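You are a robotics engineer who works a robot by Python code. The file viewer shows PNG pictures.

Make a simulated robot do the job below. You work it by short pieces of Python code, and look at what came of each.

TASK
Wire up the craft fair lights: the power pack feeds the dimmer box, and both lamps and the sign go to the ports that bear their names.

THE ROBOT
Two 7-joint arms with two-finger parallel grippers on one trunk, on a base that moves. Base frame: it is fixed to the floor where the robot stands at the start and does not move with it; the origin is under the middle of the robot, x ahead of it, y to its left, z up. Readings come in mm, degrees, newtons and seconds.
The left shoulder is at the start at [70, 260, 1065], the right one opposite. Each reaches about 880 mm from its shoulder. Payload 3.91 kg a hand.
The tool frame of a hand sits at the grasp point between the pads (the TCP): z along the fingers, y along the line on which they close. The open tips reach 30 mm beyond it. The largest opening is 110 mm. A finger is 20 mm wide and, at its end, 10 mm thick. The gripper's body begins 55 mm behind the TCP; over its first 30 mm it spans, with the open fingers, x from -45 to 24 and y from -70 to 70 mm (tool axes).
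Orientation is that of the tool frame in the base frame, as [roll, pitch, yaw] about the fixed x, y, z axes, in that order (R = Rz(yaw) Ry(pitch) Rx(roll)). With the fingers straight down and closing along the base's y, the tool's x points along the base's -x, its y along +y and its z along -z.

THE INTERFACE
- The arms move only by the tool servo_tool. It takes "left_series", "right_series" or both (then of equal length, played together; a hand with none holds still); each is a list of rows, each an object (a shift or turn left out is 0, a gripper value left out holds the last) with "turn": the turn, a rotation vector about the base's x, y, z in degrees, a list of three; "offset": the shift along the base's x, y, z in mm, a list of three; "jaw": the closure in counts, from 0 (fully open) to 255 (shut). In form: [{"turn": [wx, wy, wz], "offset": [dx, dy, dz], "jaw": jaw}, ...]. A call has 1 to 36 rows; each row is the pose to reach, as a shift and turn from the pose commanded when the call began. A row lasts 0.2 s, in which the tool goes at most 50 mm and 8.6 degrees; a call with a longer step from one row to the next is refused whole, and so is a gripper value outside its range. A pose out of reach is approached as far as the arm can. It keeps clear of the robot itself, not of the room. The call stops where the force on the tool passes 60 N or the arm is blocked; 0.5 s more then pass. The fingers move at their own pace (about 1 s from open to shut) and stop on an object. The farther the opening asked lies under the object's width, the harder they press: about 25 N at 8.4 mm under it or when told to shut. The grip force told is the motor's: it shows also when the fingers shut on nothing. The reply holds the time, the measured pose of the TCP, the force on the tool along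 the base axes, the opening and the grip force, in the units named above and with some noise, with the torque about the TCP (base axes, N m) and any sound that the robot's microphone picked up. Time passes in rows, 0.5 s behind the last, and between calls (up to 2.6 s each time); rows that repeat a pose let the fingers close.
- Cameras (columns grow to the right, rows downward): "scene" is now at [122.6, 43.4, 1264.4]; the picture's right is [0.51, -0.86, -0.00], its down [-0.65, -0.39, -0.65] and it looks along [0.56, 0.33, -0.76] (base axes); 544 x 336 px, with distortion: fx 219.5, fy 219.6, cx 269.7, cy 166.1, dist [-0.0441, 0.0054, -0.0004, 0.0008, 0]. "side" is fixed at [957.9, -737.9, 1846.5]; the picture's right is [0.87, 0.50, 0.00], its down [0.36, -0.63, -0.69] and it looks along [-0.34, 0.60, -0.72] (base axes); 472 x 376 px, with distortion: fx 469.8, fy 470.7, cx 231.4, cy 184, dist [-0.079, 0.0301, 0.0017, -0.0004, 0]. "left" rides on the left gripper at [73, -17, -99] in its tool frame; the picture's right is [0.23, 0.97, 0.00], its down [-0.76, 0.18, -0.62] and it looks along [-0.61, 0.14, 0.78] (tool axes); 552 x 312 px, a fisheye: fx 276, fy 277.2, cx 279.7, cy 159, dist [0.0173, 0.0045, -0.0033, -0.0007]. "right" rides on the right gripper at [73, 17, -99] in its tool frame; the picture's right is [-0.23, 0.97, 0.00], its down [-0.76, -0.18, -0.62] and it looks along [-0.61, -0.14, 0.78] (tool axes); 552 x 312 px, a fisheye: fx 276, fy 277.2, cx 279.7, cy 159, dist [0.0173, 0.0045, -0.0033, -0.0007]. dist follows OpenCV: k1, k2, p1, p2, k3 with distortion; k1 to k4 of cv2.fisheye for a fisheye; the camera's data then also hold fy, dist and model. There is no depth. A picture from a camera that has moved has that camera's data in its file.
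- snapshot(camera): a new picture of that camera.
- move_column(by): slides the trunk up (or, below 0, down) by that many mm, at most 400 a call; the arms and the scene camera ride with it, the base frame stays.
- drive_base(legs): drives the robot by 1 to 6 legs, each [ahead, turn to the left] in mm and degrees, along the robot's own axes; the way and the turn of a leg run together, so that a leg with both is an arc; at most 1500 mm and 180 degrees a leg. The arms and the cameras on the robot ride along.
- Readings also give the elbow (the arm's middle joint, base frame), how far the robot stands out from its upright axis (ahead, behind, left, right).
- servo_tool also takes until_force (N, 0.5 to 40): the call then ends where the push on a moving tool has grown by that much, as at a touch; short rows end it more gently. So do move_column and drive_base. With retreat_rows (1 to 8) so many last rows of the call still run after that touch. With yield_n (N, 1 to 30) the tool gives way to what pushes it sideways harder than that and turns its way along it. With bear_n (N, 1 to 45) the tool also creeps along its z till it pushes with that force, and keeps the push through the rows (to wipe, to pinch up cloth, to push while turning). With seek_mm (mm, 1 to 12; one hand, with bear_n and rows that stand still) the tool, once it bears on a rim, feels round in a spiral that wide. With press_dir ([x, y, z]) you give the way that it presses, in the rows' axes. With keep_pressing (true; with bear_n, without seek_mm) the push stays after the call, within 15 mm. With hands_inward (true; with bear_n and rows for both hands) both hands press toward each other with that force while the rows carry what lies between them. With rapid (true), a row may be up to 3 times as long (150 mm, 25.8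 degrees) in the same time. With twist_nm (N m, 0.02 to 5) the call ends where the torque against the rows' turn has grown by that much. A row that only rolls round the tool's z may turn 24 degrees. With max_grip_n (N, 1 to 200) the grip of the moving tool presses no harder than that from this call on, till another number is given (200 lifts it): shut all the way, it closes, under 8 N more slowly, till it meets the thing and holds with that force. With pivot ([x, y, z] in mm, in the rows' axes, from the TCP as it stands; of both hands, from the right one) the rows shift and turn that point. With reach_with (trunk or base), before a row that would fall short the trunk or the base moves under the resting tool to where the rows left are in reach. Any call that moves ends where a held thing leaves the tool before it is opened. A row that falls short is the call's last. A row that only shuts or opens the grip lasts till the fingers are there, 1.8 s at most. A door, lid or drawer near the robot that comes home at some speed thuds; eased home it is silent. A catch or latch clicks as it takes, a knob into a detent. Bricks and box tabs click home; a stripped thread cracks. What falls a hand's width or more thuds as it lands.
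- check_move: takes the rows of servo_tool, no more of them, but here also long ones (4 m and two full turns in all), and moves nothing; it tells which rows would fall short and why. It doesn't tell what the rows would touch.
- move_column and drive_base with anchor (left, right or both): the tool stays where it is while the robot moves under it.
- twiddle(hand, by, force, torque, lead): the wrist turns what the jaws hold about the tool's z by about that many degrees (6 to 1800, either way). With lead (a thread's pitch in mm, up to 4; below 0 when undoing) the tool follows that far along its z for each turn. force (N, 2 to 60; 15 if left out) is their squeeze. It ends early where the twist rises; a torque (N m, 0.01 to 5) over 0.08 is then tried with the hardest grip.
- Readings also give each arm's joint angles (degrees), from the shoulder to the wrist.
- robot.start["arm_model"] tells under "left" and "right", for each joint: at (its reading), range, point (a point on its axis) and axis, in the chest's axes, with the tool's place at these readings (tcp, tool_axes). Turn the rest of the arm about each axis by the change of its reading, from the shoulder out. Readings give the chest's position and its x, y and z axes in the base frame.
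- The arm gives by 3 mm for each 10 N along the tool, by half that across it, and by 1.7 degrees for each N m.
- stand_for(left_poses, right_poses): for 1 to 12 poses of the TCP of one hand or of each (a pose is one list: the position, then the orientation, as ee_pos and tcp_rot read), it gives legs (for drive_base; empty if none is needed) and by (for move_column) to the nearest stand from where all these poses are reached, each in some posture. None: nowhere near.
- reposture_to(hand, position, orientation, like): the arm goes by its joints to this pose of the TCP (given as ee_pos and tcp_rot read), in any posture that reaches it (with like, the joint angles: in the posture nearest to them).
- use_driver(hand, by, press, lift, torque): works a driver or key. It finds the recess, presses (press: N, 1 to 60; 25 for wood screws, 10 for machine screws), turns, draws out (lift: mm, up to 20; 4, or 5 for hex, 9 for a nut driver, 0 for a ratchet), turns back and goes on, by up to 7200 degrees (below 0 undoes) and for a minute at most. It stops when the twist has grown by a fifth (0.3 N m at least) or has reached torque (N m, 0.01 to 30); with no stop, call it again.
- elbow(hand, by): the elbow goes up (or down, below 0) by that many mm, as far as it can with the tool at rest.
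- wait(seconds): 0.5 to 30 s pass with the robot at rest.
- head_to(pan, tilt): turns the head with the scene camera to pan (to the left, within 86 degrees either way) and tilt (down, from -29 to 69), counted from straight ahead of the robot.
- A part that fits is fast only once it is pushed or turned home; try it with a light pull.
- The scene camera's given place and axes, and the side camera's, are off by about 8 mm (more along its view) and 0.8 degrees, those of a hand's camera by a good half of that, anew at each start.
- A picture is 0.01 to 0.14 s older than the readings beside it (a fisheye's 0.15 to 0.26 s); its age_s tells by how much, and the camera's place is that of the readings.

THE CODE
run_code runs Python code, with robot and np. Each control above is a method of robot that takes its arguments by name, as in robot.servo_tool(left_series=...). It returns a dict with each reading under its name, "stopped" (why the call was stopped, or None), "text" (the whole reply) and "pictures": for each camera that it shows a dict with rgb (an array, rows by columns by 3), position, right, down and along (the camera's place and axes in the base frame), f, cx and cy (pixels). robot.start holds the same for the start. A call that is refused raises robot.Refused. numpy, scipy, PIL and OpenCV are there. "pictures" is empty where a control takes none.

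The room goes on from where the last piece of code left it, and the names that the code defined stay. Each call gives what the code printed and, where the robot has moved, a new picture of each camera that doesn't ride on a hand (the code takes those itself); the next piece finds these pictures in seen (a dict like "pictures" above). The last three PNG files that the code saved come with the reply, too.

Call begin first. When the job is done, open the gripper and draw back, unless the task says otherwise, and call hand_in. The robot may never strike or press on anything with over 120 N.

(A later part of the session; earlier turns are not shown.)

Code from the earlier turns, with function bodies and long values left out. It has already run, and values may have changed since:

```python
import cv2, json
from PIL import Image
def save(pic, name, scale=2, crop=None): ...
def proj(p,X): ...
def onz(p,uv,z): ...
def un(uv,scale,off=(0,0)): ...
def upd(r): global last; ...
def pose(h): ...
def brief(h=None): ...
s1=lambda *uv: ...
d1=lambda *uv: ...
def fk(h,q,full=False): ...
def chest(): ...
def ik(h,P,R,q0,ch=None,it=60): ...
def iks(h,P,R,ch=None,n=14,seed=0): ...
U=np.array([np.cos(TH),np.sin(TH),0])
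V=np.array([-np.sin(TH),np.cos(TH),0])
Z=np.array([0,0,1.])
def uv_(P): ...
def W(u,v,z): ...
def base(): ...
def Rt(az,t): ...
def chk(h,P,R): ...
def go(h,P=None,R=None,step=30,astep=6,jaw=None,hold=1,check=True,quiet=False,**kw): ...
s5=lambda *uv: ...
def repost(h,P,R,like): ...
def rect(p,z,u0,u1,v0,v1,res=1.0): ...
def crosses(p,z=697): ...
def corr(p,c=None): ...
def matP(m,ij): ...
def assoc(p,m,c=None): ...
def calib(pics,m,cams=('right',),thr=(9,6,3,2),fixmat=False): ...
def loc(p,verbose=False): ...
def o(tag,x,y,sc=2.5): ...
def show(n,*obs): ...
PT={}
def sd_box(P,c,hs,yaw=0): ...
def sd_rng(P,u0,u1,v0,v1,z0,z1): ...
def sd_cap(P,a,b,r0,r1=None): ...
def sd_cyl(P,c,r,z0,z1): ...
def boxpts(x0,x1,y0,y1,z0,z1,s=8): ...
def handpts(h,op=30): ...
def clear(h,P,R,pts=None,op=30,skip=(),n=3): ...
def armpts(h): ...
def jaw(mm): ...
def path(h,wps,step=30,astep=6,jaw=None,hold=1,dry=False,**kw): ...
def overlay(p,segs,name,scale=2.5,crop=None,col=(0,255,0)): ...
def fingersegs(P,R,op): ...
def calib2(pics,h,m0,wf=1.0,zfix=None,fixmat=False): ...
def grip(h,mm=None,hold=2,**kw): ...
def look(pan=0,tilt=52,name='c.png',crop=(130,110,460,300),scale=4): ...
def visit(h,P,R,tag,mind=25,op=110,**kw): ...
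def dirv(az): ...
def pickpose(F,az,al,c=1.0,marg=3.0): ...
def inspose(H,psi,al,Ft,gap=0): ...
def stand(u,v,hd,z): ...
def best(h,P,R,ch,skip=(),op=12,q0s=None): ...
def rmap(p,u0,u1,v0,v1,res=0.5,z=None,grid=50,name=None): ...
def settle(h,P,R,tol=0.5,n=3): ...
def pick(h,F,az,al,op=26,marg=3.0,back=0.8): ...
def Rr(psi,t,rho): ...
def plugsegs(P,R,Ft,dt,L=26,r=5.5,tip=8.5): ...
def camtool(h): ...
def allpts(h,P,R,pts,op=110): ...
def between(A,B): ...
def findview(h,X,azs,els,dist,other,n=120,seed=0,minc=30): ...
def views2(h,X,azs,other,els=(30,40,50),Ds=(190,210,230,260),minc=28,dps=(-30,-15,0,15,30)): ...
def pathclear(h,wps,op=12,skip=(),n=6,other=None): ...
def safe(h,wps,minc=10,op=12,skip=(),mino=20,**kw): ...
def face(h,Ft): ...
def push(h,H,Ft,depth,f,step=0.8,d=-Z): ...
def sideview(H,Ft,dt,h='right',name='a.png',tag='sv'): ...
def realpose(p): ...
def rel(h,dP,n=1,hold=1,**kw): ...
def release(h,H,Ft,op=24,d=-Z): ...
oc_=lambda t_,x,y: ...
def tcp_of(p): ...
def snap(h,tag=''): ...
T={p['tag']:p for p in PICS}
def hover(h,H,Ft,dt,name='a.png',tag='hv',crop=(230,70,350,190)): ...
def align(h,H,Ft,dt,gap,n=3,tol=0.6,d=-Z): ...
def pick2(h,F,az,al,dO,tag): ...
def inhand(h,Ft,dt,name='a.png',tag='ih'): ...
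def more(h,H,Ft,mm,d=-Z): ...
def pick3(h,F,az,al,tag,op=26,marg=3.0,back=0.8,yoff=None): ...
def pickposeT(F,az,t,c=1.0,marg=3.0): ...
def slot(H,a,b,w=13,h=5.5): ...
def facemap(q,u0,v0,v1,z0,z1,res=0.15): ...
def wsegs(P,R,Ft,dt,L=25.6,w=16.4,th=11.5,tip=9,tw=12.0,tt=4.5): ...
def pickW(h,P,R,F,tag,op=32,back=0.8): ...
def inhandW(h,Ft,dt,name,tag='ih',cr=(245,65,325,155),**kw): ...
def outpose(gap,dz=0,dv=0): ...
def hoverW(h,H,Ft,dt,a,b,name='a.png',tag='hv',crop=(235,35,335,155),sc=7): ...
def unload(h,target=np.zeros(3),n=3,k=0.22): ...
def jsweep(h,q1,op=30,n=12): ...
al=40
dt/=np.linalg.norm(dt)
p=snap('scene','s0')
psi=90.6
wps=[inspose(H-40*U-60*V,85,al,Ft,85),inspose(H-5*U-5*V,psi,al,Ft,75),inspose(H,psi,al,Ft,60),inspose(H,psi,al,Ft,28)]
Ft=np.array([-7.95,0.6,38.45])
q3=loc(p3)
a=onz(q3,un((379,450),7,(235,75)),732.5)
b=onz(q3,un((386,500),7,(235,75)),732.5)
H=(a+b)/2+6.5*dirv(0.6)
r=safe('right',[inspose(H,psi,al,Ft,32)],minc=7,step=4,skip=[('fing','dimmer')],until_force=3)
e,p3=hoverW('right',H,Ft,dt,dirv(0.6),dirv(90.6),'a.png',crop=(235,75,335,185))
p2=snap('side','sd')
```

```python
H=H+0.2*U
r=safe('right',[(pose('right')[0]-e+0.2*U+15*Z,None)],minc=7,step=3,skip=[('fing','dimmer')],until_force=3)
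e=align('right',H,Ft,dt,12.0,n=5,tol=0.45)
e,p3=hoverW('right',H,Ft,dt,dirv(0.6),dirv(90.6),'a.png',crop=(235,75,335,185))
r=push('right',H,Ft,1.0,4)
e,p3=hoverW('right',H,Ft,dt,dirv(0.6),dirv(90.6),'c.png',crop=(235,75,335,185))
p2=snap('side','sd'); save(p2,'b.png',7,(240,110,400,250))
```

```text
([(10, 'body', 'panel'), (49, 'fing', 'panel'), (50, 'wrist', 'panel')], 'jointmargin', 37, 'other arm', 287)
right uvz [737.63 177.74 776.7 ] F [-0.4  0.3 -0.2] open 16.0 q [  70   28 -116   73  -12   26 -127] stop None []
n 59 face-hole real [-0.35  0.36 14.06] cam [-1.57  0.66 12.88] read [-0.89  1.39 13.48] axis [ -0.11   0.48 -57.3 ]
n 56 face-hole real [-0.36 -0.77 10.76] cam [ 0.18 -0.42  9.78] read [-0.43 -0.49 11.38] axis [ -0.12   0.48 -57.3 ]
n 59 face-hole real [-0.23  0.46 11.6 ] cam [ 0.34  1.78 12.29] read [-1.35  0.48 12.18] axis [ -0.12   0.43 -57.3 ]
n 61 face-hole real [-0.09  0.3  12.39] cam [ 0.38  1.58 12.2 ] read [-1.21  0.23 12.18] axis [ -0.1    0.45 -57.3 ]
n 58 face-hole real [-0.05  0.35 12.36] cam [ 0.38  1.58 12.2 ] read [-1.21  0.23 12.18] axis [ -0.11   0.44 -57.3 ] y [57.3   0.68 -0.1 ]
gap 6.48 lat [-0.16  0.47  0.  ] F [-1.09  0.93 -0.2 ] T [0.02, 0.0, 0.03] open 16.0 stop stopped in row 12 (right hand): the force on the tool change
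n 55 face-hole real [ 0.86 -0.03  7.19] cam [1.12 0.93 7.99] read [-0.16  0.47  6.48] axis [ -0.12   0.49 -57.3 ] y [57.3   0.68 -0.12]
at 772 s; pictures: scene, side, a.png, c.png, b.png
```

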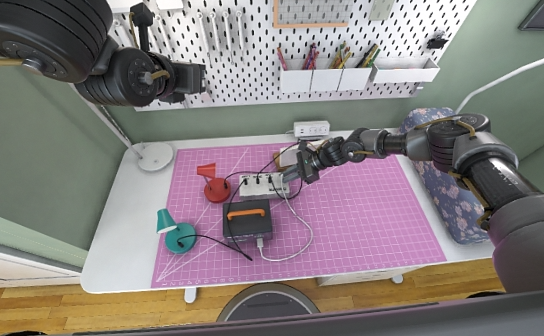

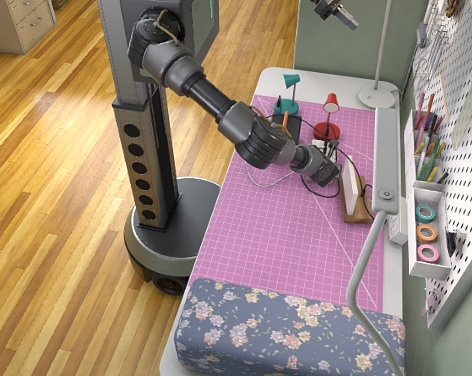

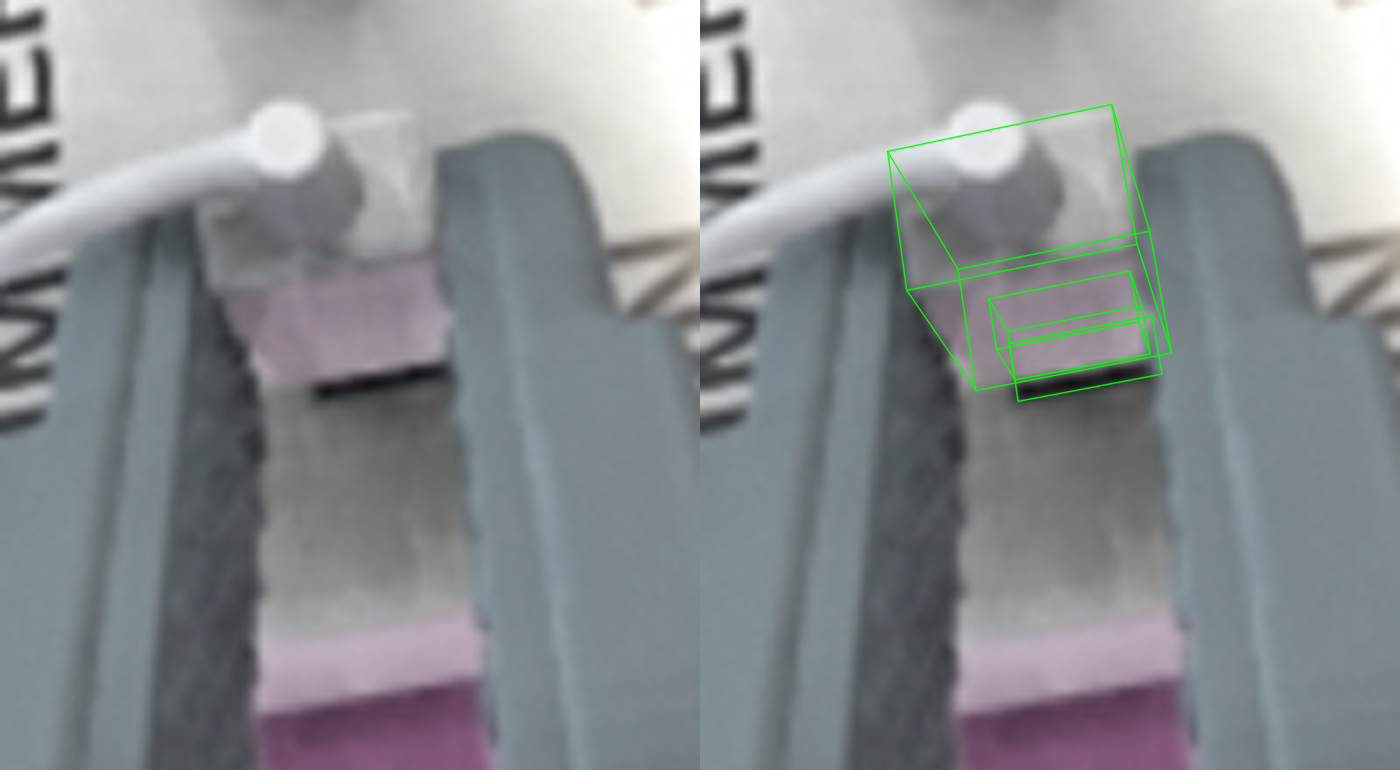

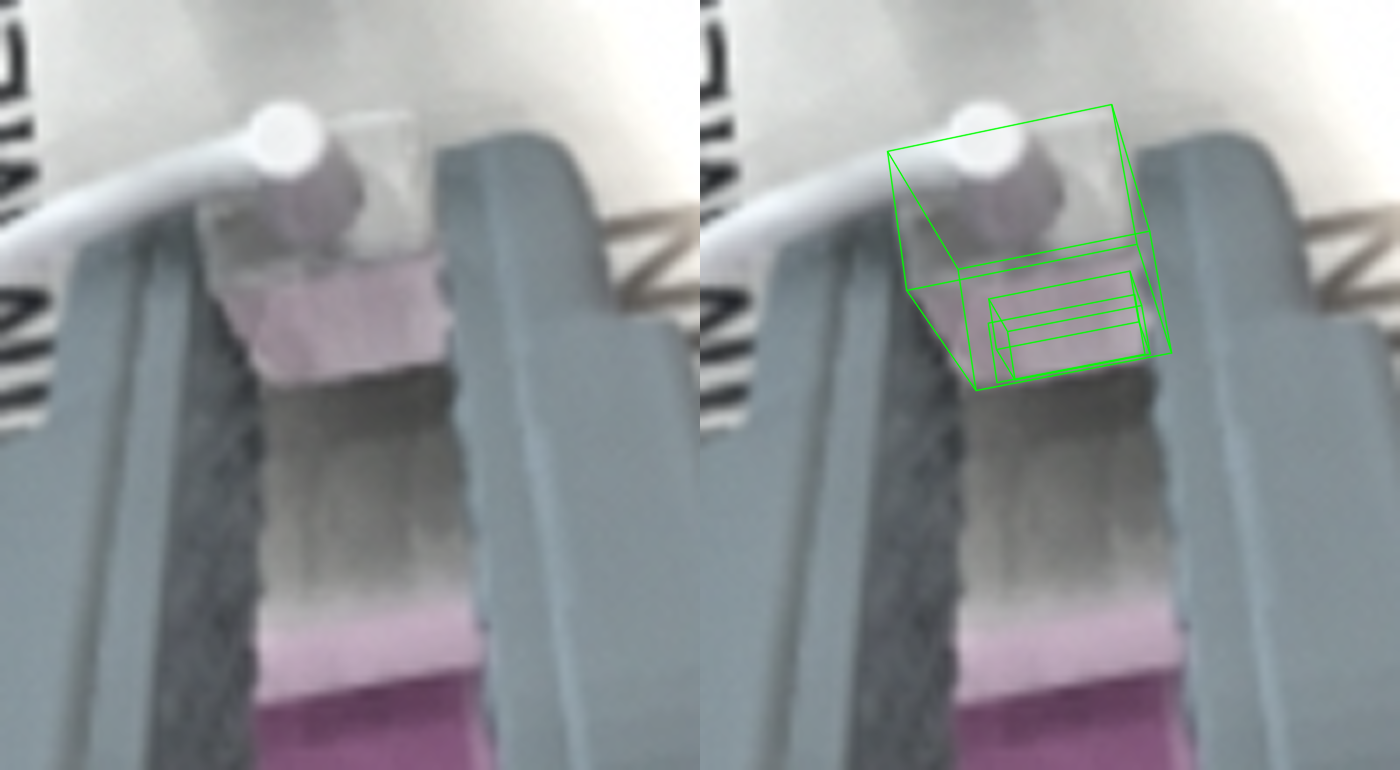

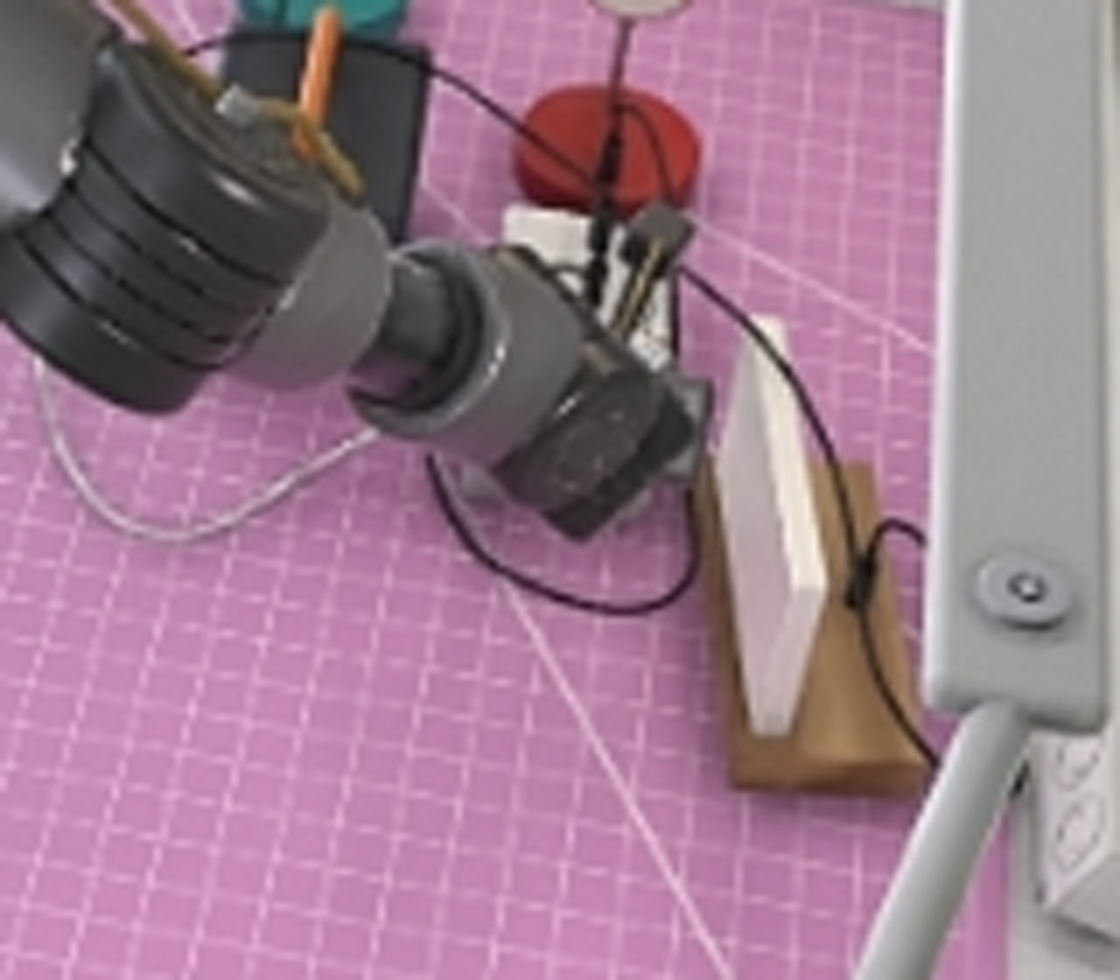

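```python
rel('right',-0.3*U,n=1,hold=1)
r=push('right',H,Ft,0.5,8,step=0.6)
e,p3=hoverW('right',H,Ft,dt,dirv(0.6),dirv(90.6),None)
if e[2]<5.5:
    r=push('right',H,Ft,5.0,20,step=0.6)
e,p3=hoverW('right',H,Ft,dt,dirv(0.6),dirv(90.6),'c.png',crop=(235,75,335,185))
```

```text
gap 5.28 lat [0.42 1.33 0.  ] F [-0.99  1.31  0.5 ] T [-0.01, 0.02, 0.0] open 16.0 stop stopped in row 10 (right hand): the force on the tool change
n 53 face-hole real [ 0.49 -0.11  5.2 ] cam [-0.22 -0.91  5.24] read [0.42 1.33 5.28] axis [ -0.11   0.55 -57.3 ] y [57.3   0.68 -0.11]
gap 0.94 lat [0.49 1.27 0.  ] F [-0.95 -0.05 10.6 ] T [0.23, 0.1, 0.04] open 16.0 stop 
['heard: snap']
n 56 face-hole real [ 0.44 -0.07  0.23] cam [-0.25  0.49 -0.51] read [0.49 1.27 0.94] axis [  0.     1.02 -57.29] y [57.3   0.75  0.01]
at 778 s; pictures: scene, side, c.png
```

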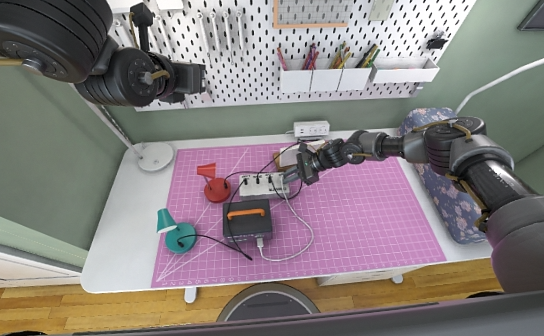

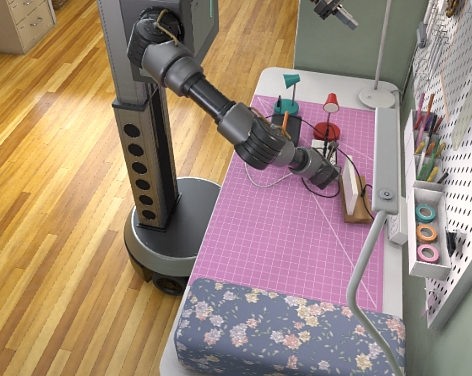

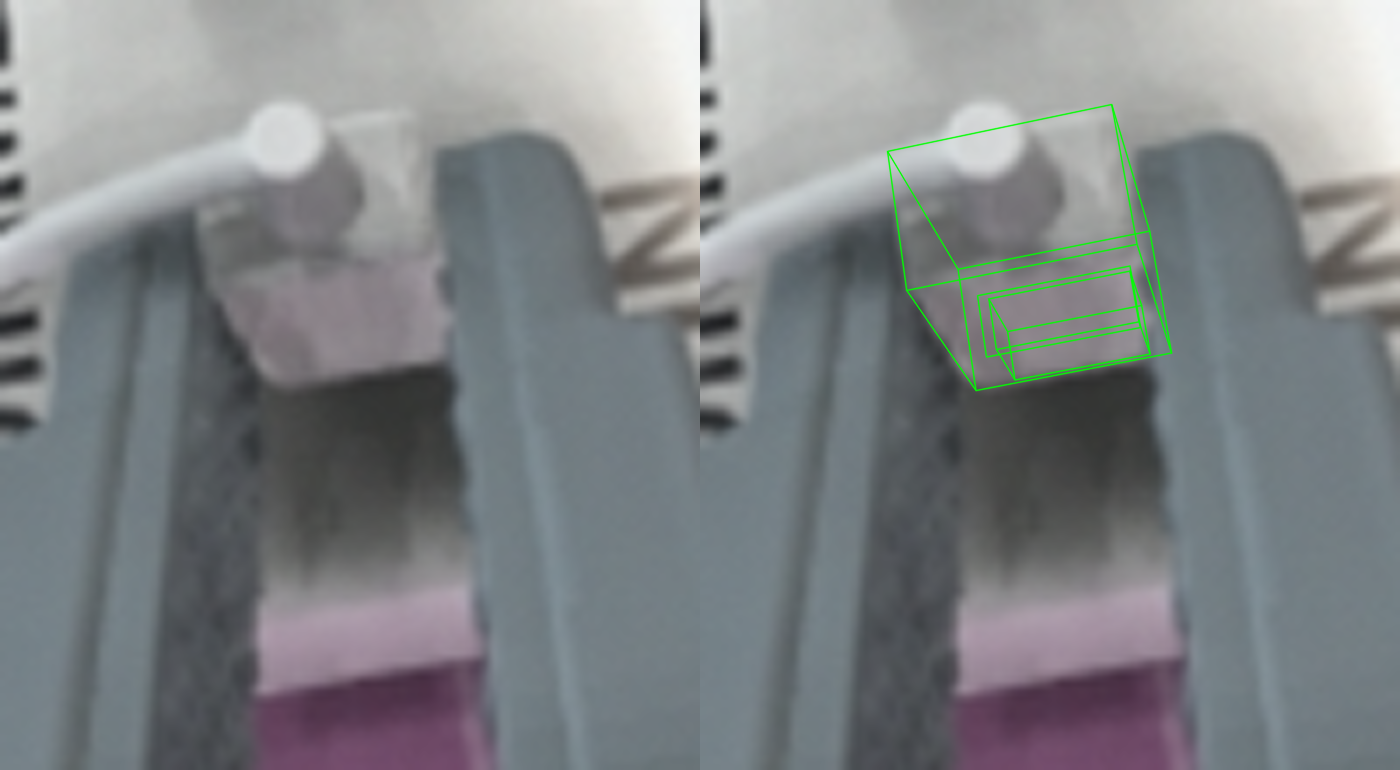

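```python
more('right',H,Ft,1.5)
e,p3=hoverW('right',H,Ft,dt,dirv(0.6),dirv(90.6),None)
release('right',H,Ft,op=26)
P,R=pose('right')
r=safe('right',[(P-90*R[:,2],R)],minc=6,op=30,step=6,skip=[('fing','dimmer')],until_force=4)
p3=snap('right','r0'); save(p3,'c.png',2.5)
```

```text
[0.41 1.27 0.84] F [-1.92 -1.53 13.71] [] None
n 60 face-hole real [ 0.51 -0.04  0.18] cam [ 1.06  0.19 -0.31] read [0.41 1.27 0.84] axis [  0.11   1.19 -57.29] y [57.29  0.8   0.12]
 gap 0.77 F [-1.4  -0.1   6.88] []
 gap 0.82 F [-1.39  0.51  3.07] []
 gap 0.79 F [-0.3   0.68  0.99] []
 gap 0.84 F [-0.39  2.03  0.08] []
 gap 0.88 F [ 0.09  1.41 -1.93] []
right open 24.9 gf 0.0 F [0.4 0.1 0.5] stop None
([(10, 'body', 'panel'), (41, 'fing', 'panel'), (48, 'fing', 'signbase'), (54, 'wrist', 'panel')], 'jointmargin', 35, 'other arm', 311)
right uvz [741.16 108.9  821.3 ] F [-0.5  0.1  0.2] open 25.1 q [  76   37 -117   79  -15   30 -128] stop None []
at 789 s; pictures: scene, side, c.png
```

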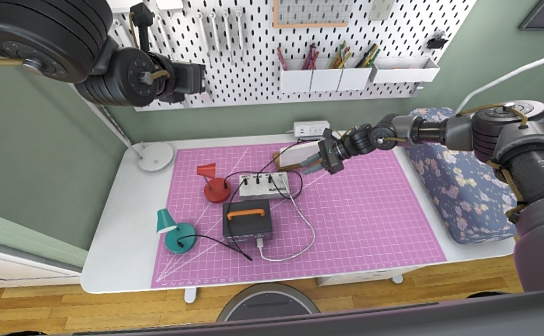

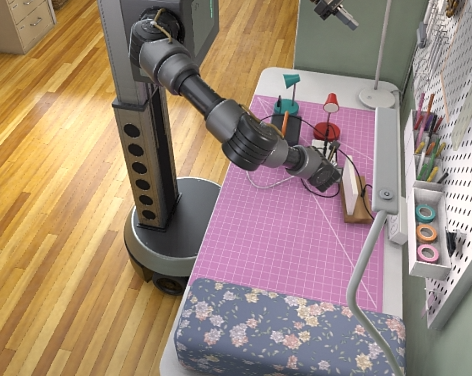

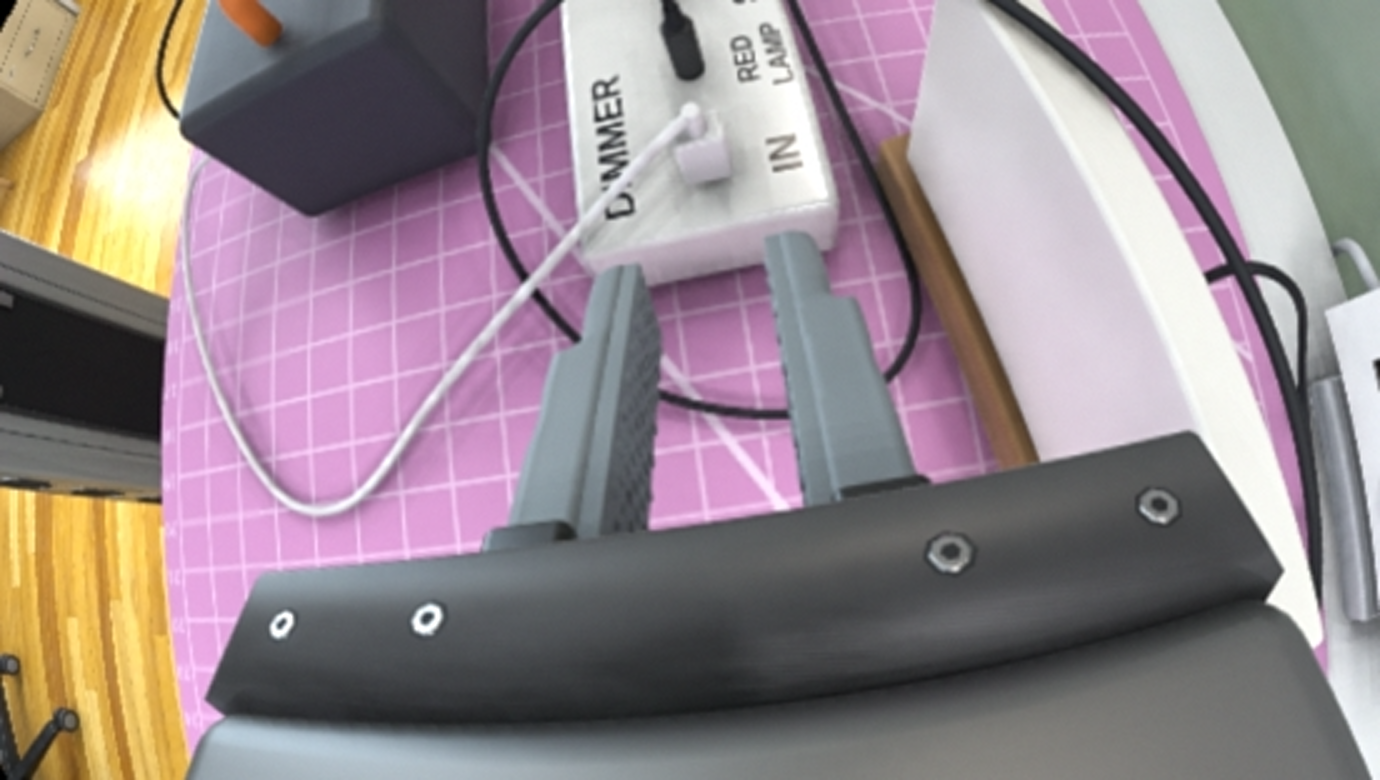

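```python
r=safe('right',[(W(720,120,900),Rr(85,55,-180)),(W(660,250,950),Rr(75,60,-180))],minc=20,op=110,step=20,jaw=0)
p3=snap('right','f1'); save(p3,'a.png',2.6)
r=safe('right',[(W(700,230,980),Rr(60,50,-180)),(W(800,160,960),Rr(60,55,-180))],minc=20,op=110,step=20)
p3=snap('right','f2'); save(p3,'b.png',2.6)
r=safe('right',[(W(690,-60,960),Rr(50,55,-180))],minc=20,op=110,step=25)
p=snap('scene','f3'); save(p,'c.png',7,(150,110,350,290))
```

```text
([(17, 'fing', 'panel'), (34, 'body', 'panel'), (88, 'fing', 'handle'), (89, 'fing', 'dimmer')], 'jointmargin', 27, 'other arm', 159)
Traceback (most recent call last):
  File "code171", line 1, in <module>
    r=safe('right',[(W(720,120,900),Rr(85,55,-180)),(W(660,250,950),Rr(75,60,-180))],minc=20,op=110,step=20,jaw=0)
  File "code46", line 19, in safe
    if c[0][0][0]<minc or c[4]<mino: raise Exception('too near')
                                     ^^^^^^^^^^^^^^^^^^^^^^^^^^^
Exception: too near
at 789 s; pictures: none, as the robot has not moved
```

```python
r=safe('right',[(W(715,110,900),Rr(85,55,-180))],minc=20,op=30,step=20)
r=safe('right',[(W(660,250,950),Rr(75,60,-180))],minc=20,op=110,step=20,jaw=0)
p3=snap('right','f1'); save(p3,'a.png',2.6)
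r=safe('right',[(W(700,230,980),Rr(60,50,-180)),(W(800,160,960),Rr(60,55,-180))],minc=20,op=110,step=20)
p3=snap('right','f2'); save(p3,'b.png',2.6)
r=safe('right',[(W(690,-60,960),Rr(50,55,-180))],minc=20,op=110,step=25)
p=snap('scene','f3'); save(p,'c.png',7,(150,110,350,290))
```

```text
([(35, 'body', 'panel'), (57, 'fing', 'panel'), (89, 'fing', 'dimmer')], 'jointmargin', 37, 'other arm', 301)
right uvz [714.41 109.36 900.2 ] F [-0.3 -0.2  0. ] open 25.1 q [  80   48 -113   97  -16   22 -122] stop None []
([(79, 'fing', 'panel'), (88, 'fing', 'handle'), (107, 'body', 'panel'), (114, 'fing', 'pack')], 'jointmargin', 27, 'other arm', 159)
right uvz [659.1  250.06 948.4 ] F [-0.6  0.4  0.3] open 110.1 q [  77   39 -108  118   -8  -12 -108] stop None []
([(71, 'fing', 'bins'), (97, 'body', 'bins'), (100, 'fing', 'handle'), (116, 'cam', 'bins')], 'jointmargin', 25, 'other arm', 148)
right uvz [800.74 159.1  961.  ] F [-0.9  0.3  0.4] open 110.1 q [  83   42 -106   99  -15   -3  -99] stop None []
([(88, 'fing', 'bins'), (116, 'fing', 'panel'), (117, 'body', 'bins'), (196, 'body', 'cushion')], 'jointmargin', 29, 'other arm', 272)
right uvz [689.85 -60.76 960.8 ] F [ 0.8  0.3 -0.1] open 110.1 q [  81   77 -108  115  -13    4 -109] stop None []
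at 798 s; pictures: scene, side, a.png, b.png, c.png
```

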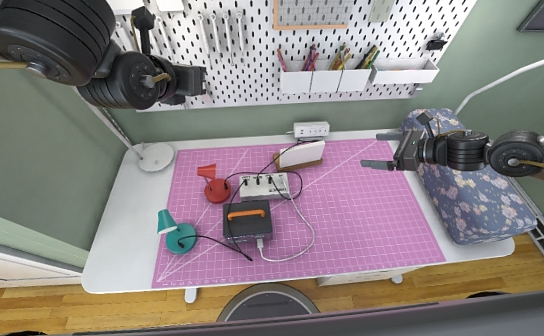

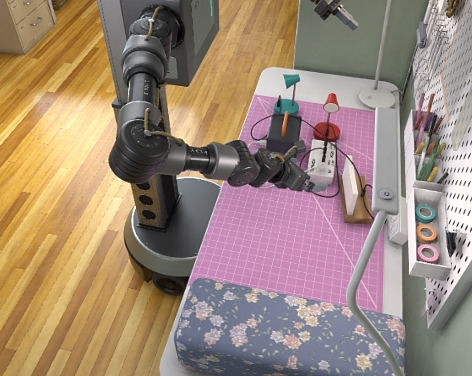

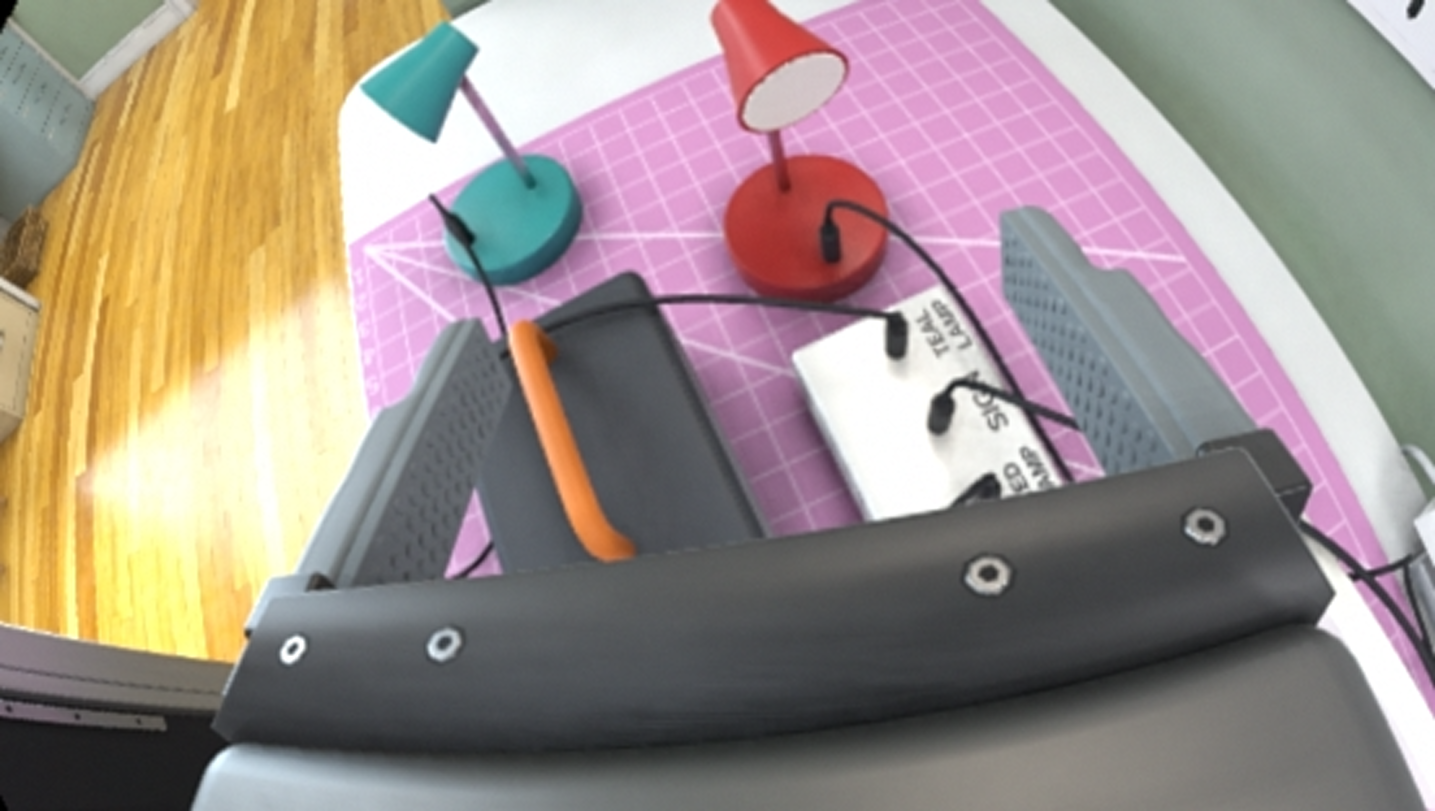

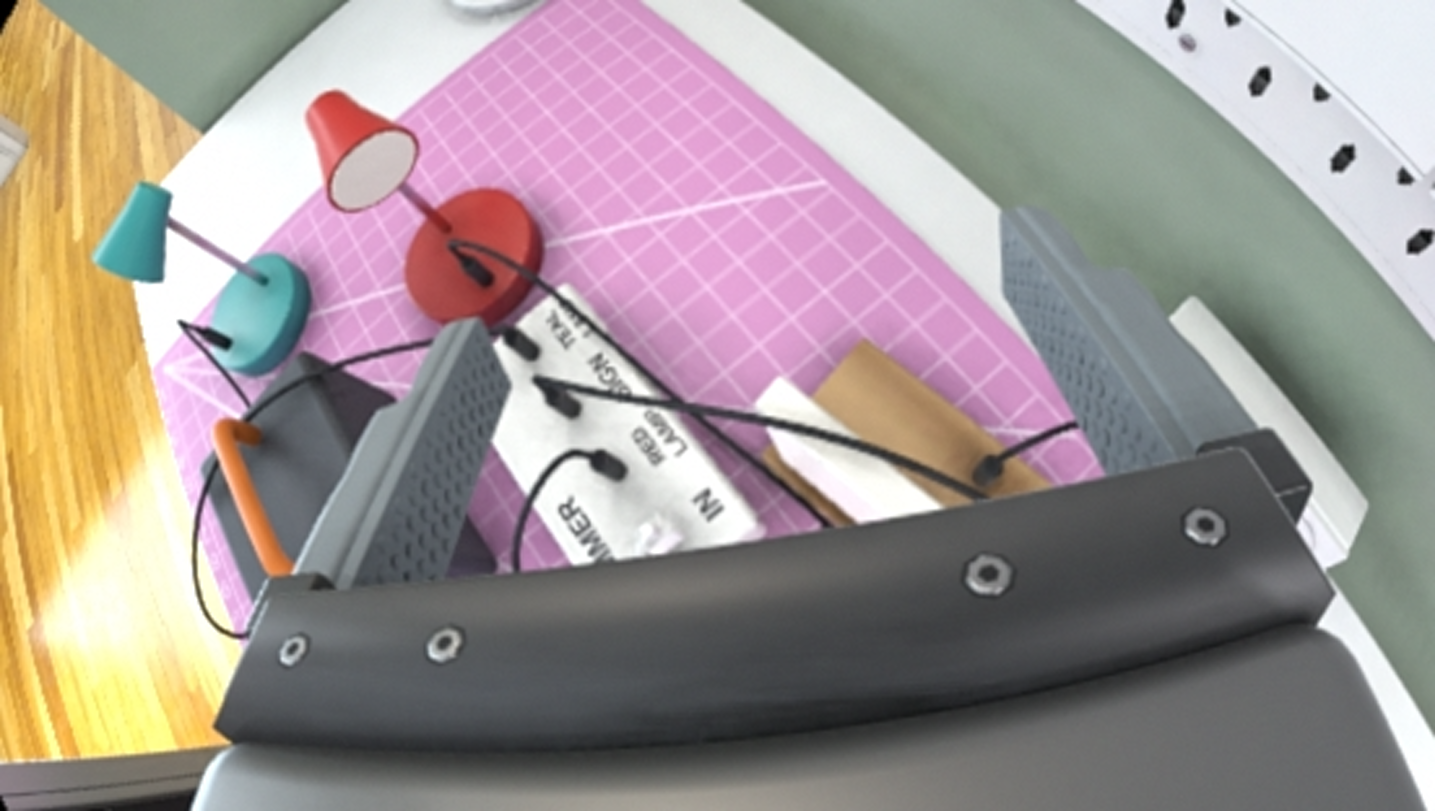

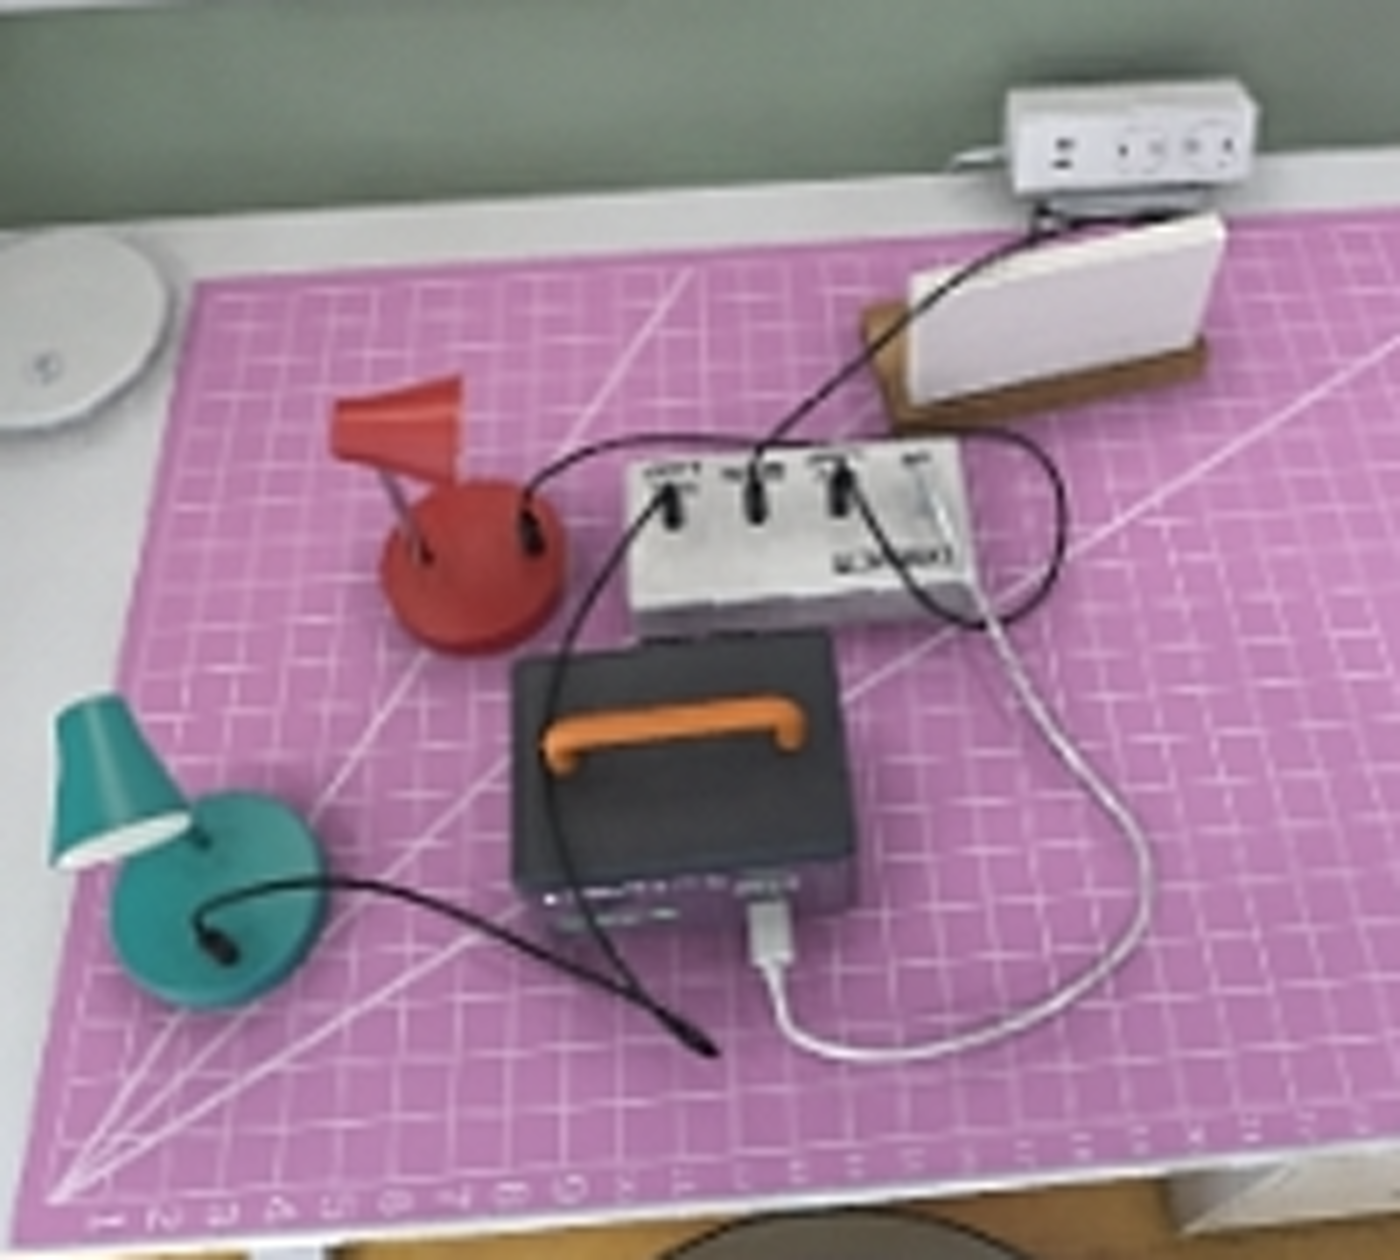

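```python
def stub(Hh):
    a=np.linspace(0,2*np.pi,25)[:,None]; ring=5.5*(np.cos(a)*U+np.sin(a)*V)
    return [Hh+ring,Hh+ring+26*Z]
ports={'teal':PT['teal'],'red':PT['red'],'sign':PT['sign'],'TEAL':PT['TEAL']+1.2*V,'SIGN':PT['SIGN']+1.2*V,'RED':PT['RED']+1.5*V}
tiles=[]
for k,tag in [('teal','f1'),('red','f1'),('TEAL','f1'),('SIGN','f1'),('RED','f2'),('sign','f2')]:
    q_=loc(T[tag]); x=np.ravel(proj(q_,ports[k]+13*Z)); cr=(int(x[0])-18,int(x[1])-18,int(x[0])+18,int(x[1])+18)
    tiles.append(np.vstack([overlay(q_,[],None,7,cr),overlay(q_,stub(ports[k]),None,7,cr)]))
Image.fromarray(np.hstack(tiles)).save('a.png')
grip('left',110,hold=2)
r=upd(robot.drive_base(legs=[[-220,0]])); print(r['stopped'],uv_(pose('right')[0]),uv_(pose('left')[0]))
r=upd(robot.wait(seconds=3)); print([l for l in r['text'].split('\n') if 'heard' in l],r['left_opening'],r['right_opening'],r['left_mean force'],r['right_mean force'])
p2=snap('side','sd'); s0=robot.start['pictures']['side']['rgb']
cr=(slice(50,330),slice(180,460))
Image.fromarray(cv2.resize(np.hstack([s0[cr],p2['rgb'][cr]]),None,fx=2.8,fy=2.8,interpolation=cv2.INTER_CUBIC)).save('b.png')
p=snap('scene','f4'); save(p,'c.png',6,(150,85,370,240))
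```

```text
left open 110.1 gf 0.1 F [-0.2 -0.1 -0.4] stop None
None [466.57 -62.87 961.2 ] [ 518.54  400.7  1177.4 ]
[] 110.1 110.1 [-0.09, -0.12, 0.03] [0.03, 0.08, 0.14]
at 805 s; pictures: scene, side, a.png, b.png, c.png
```

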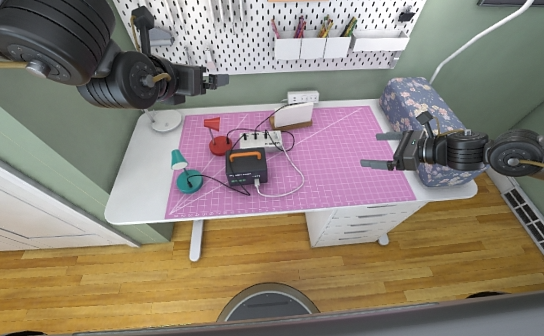

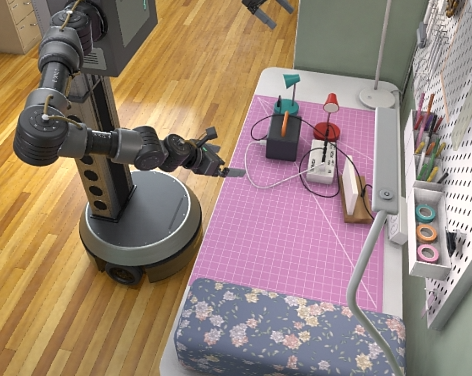

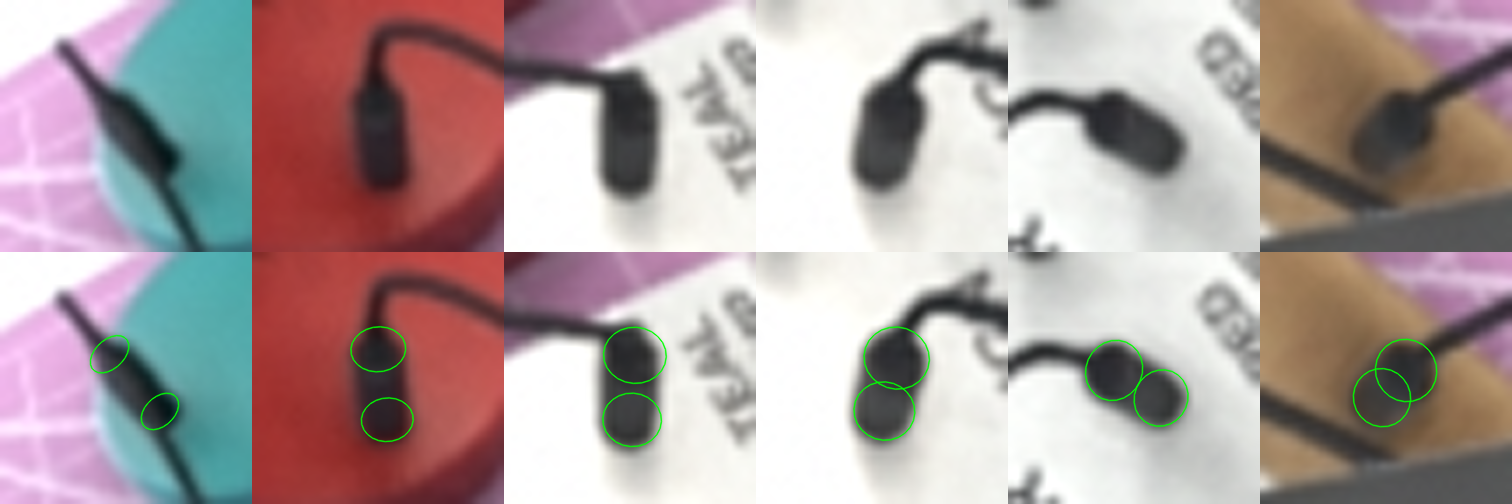

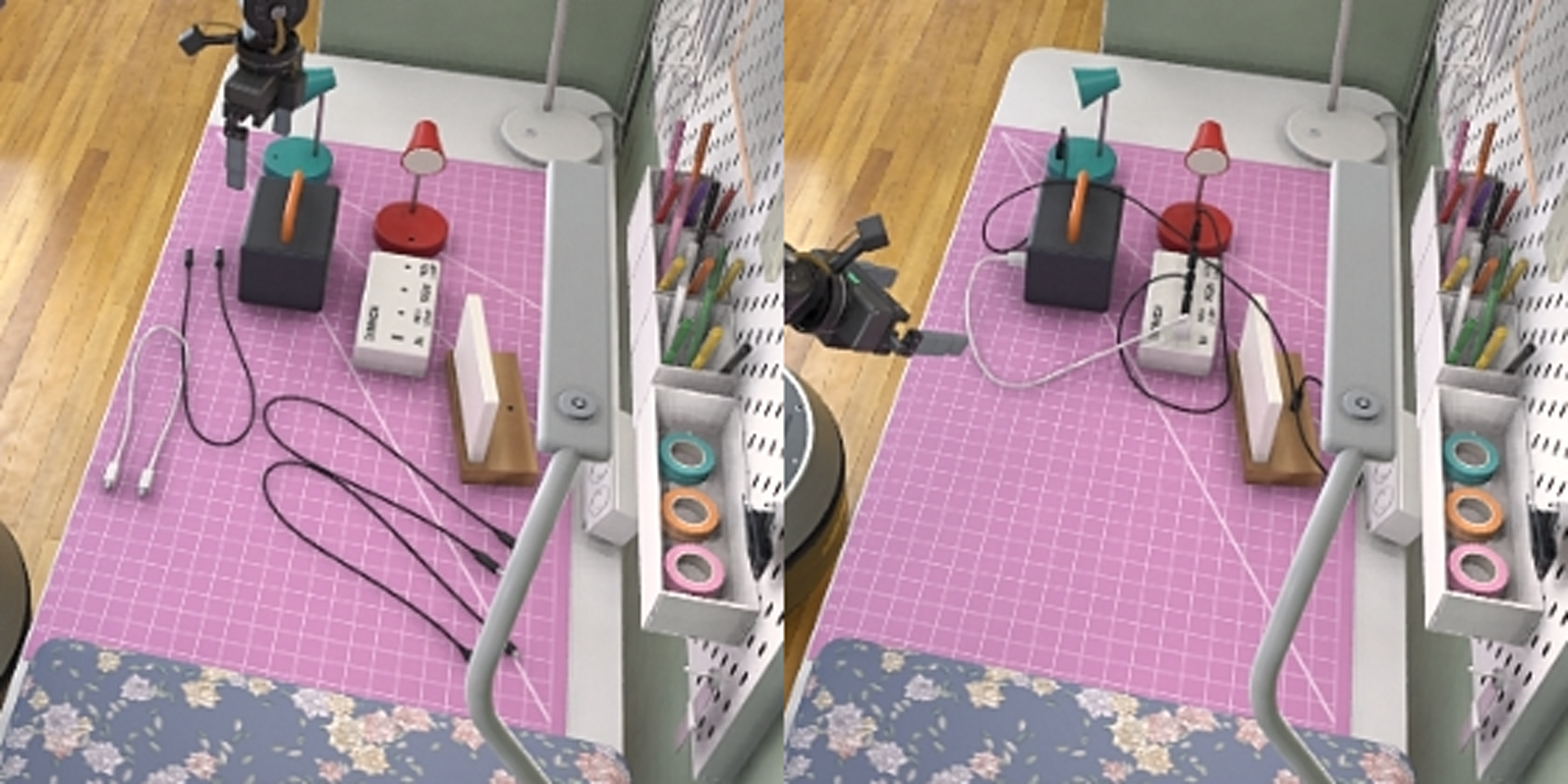

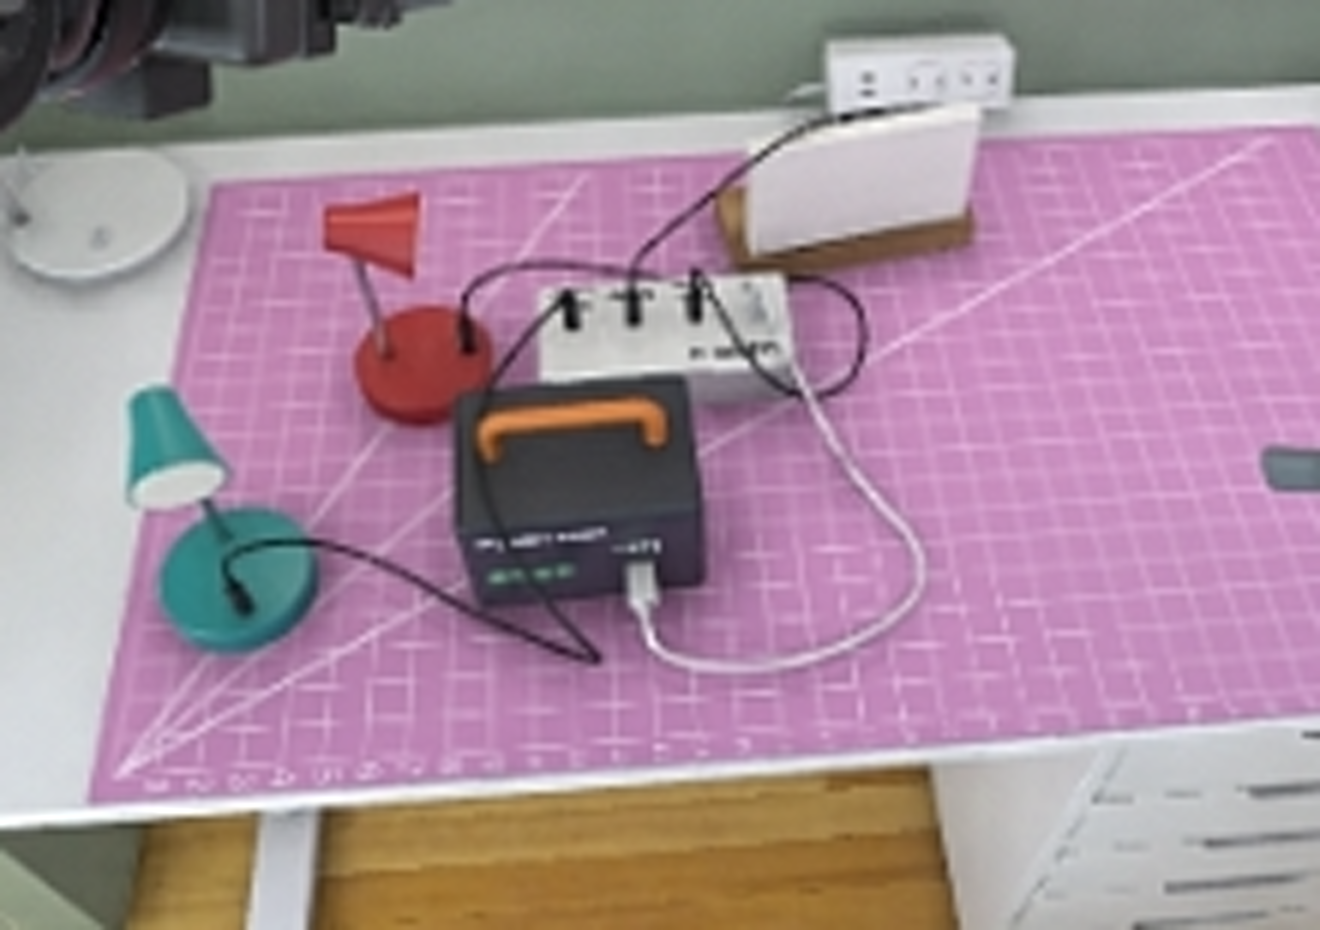

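Request:
hand_in()

```text
Handed in.
```

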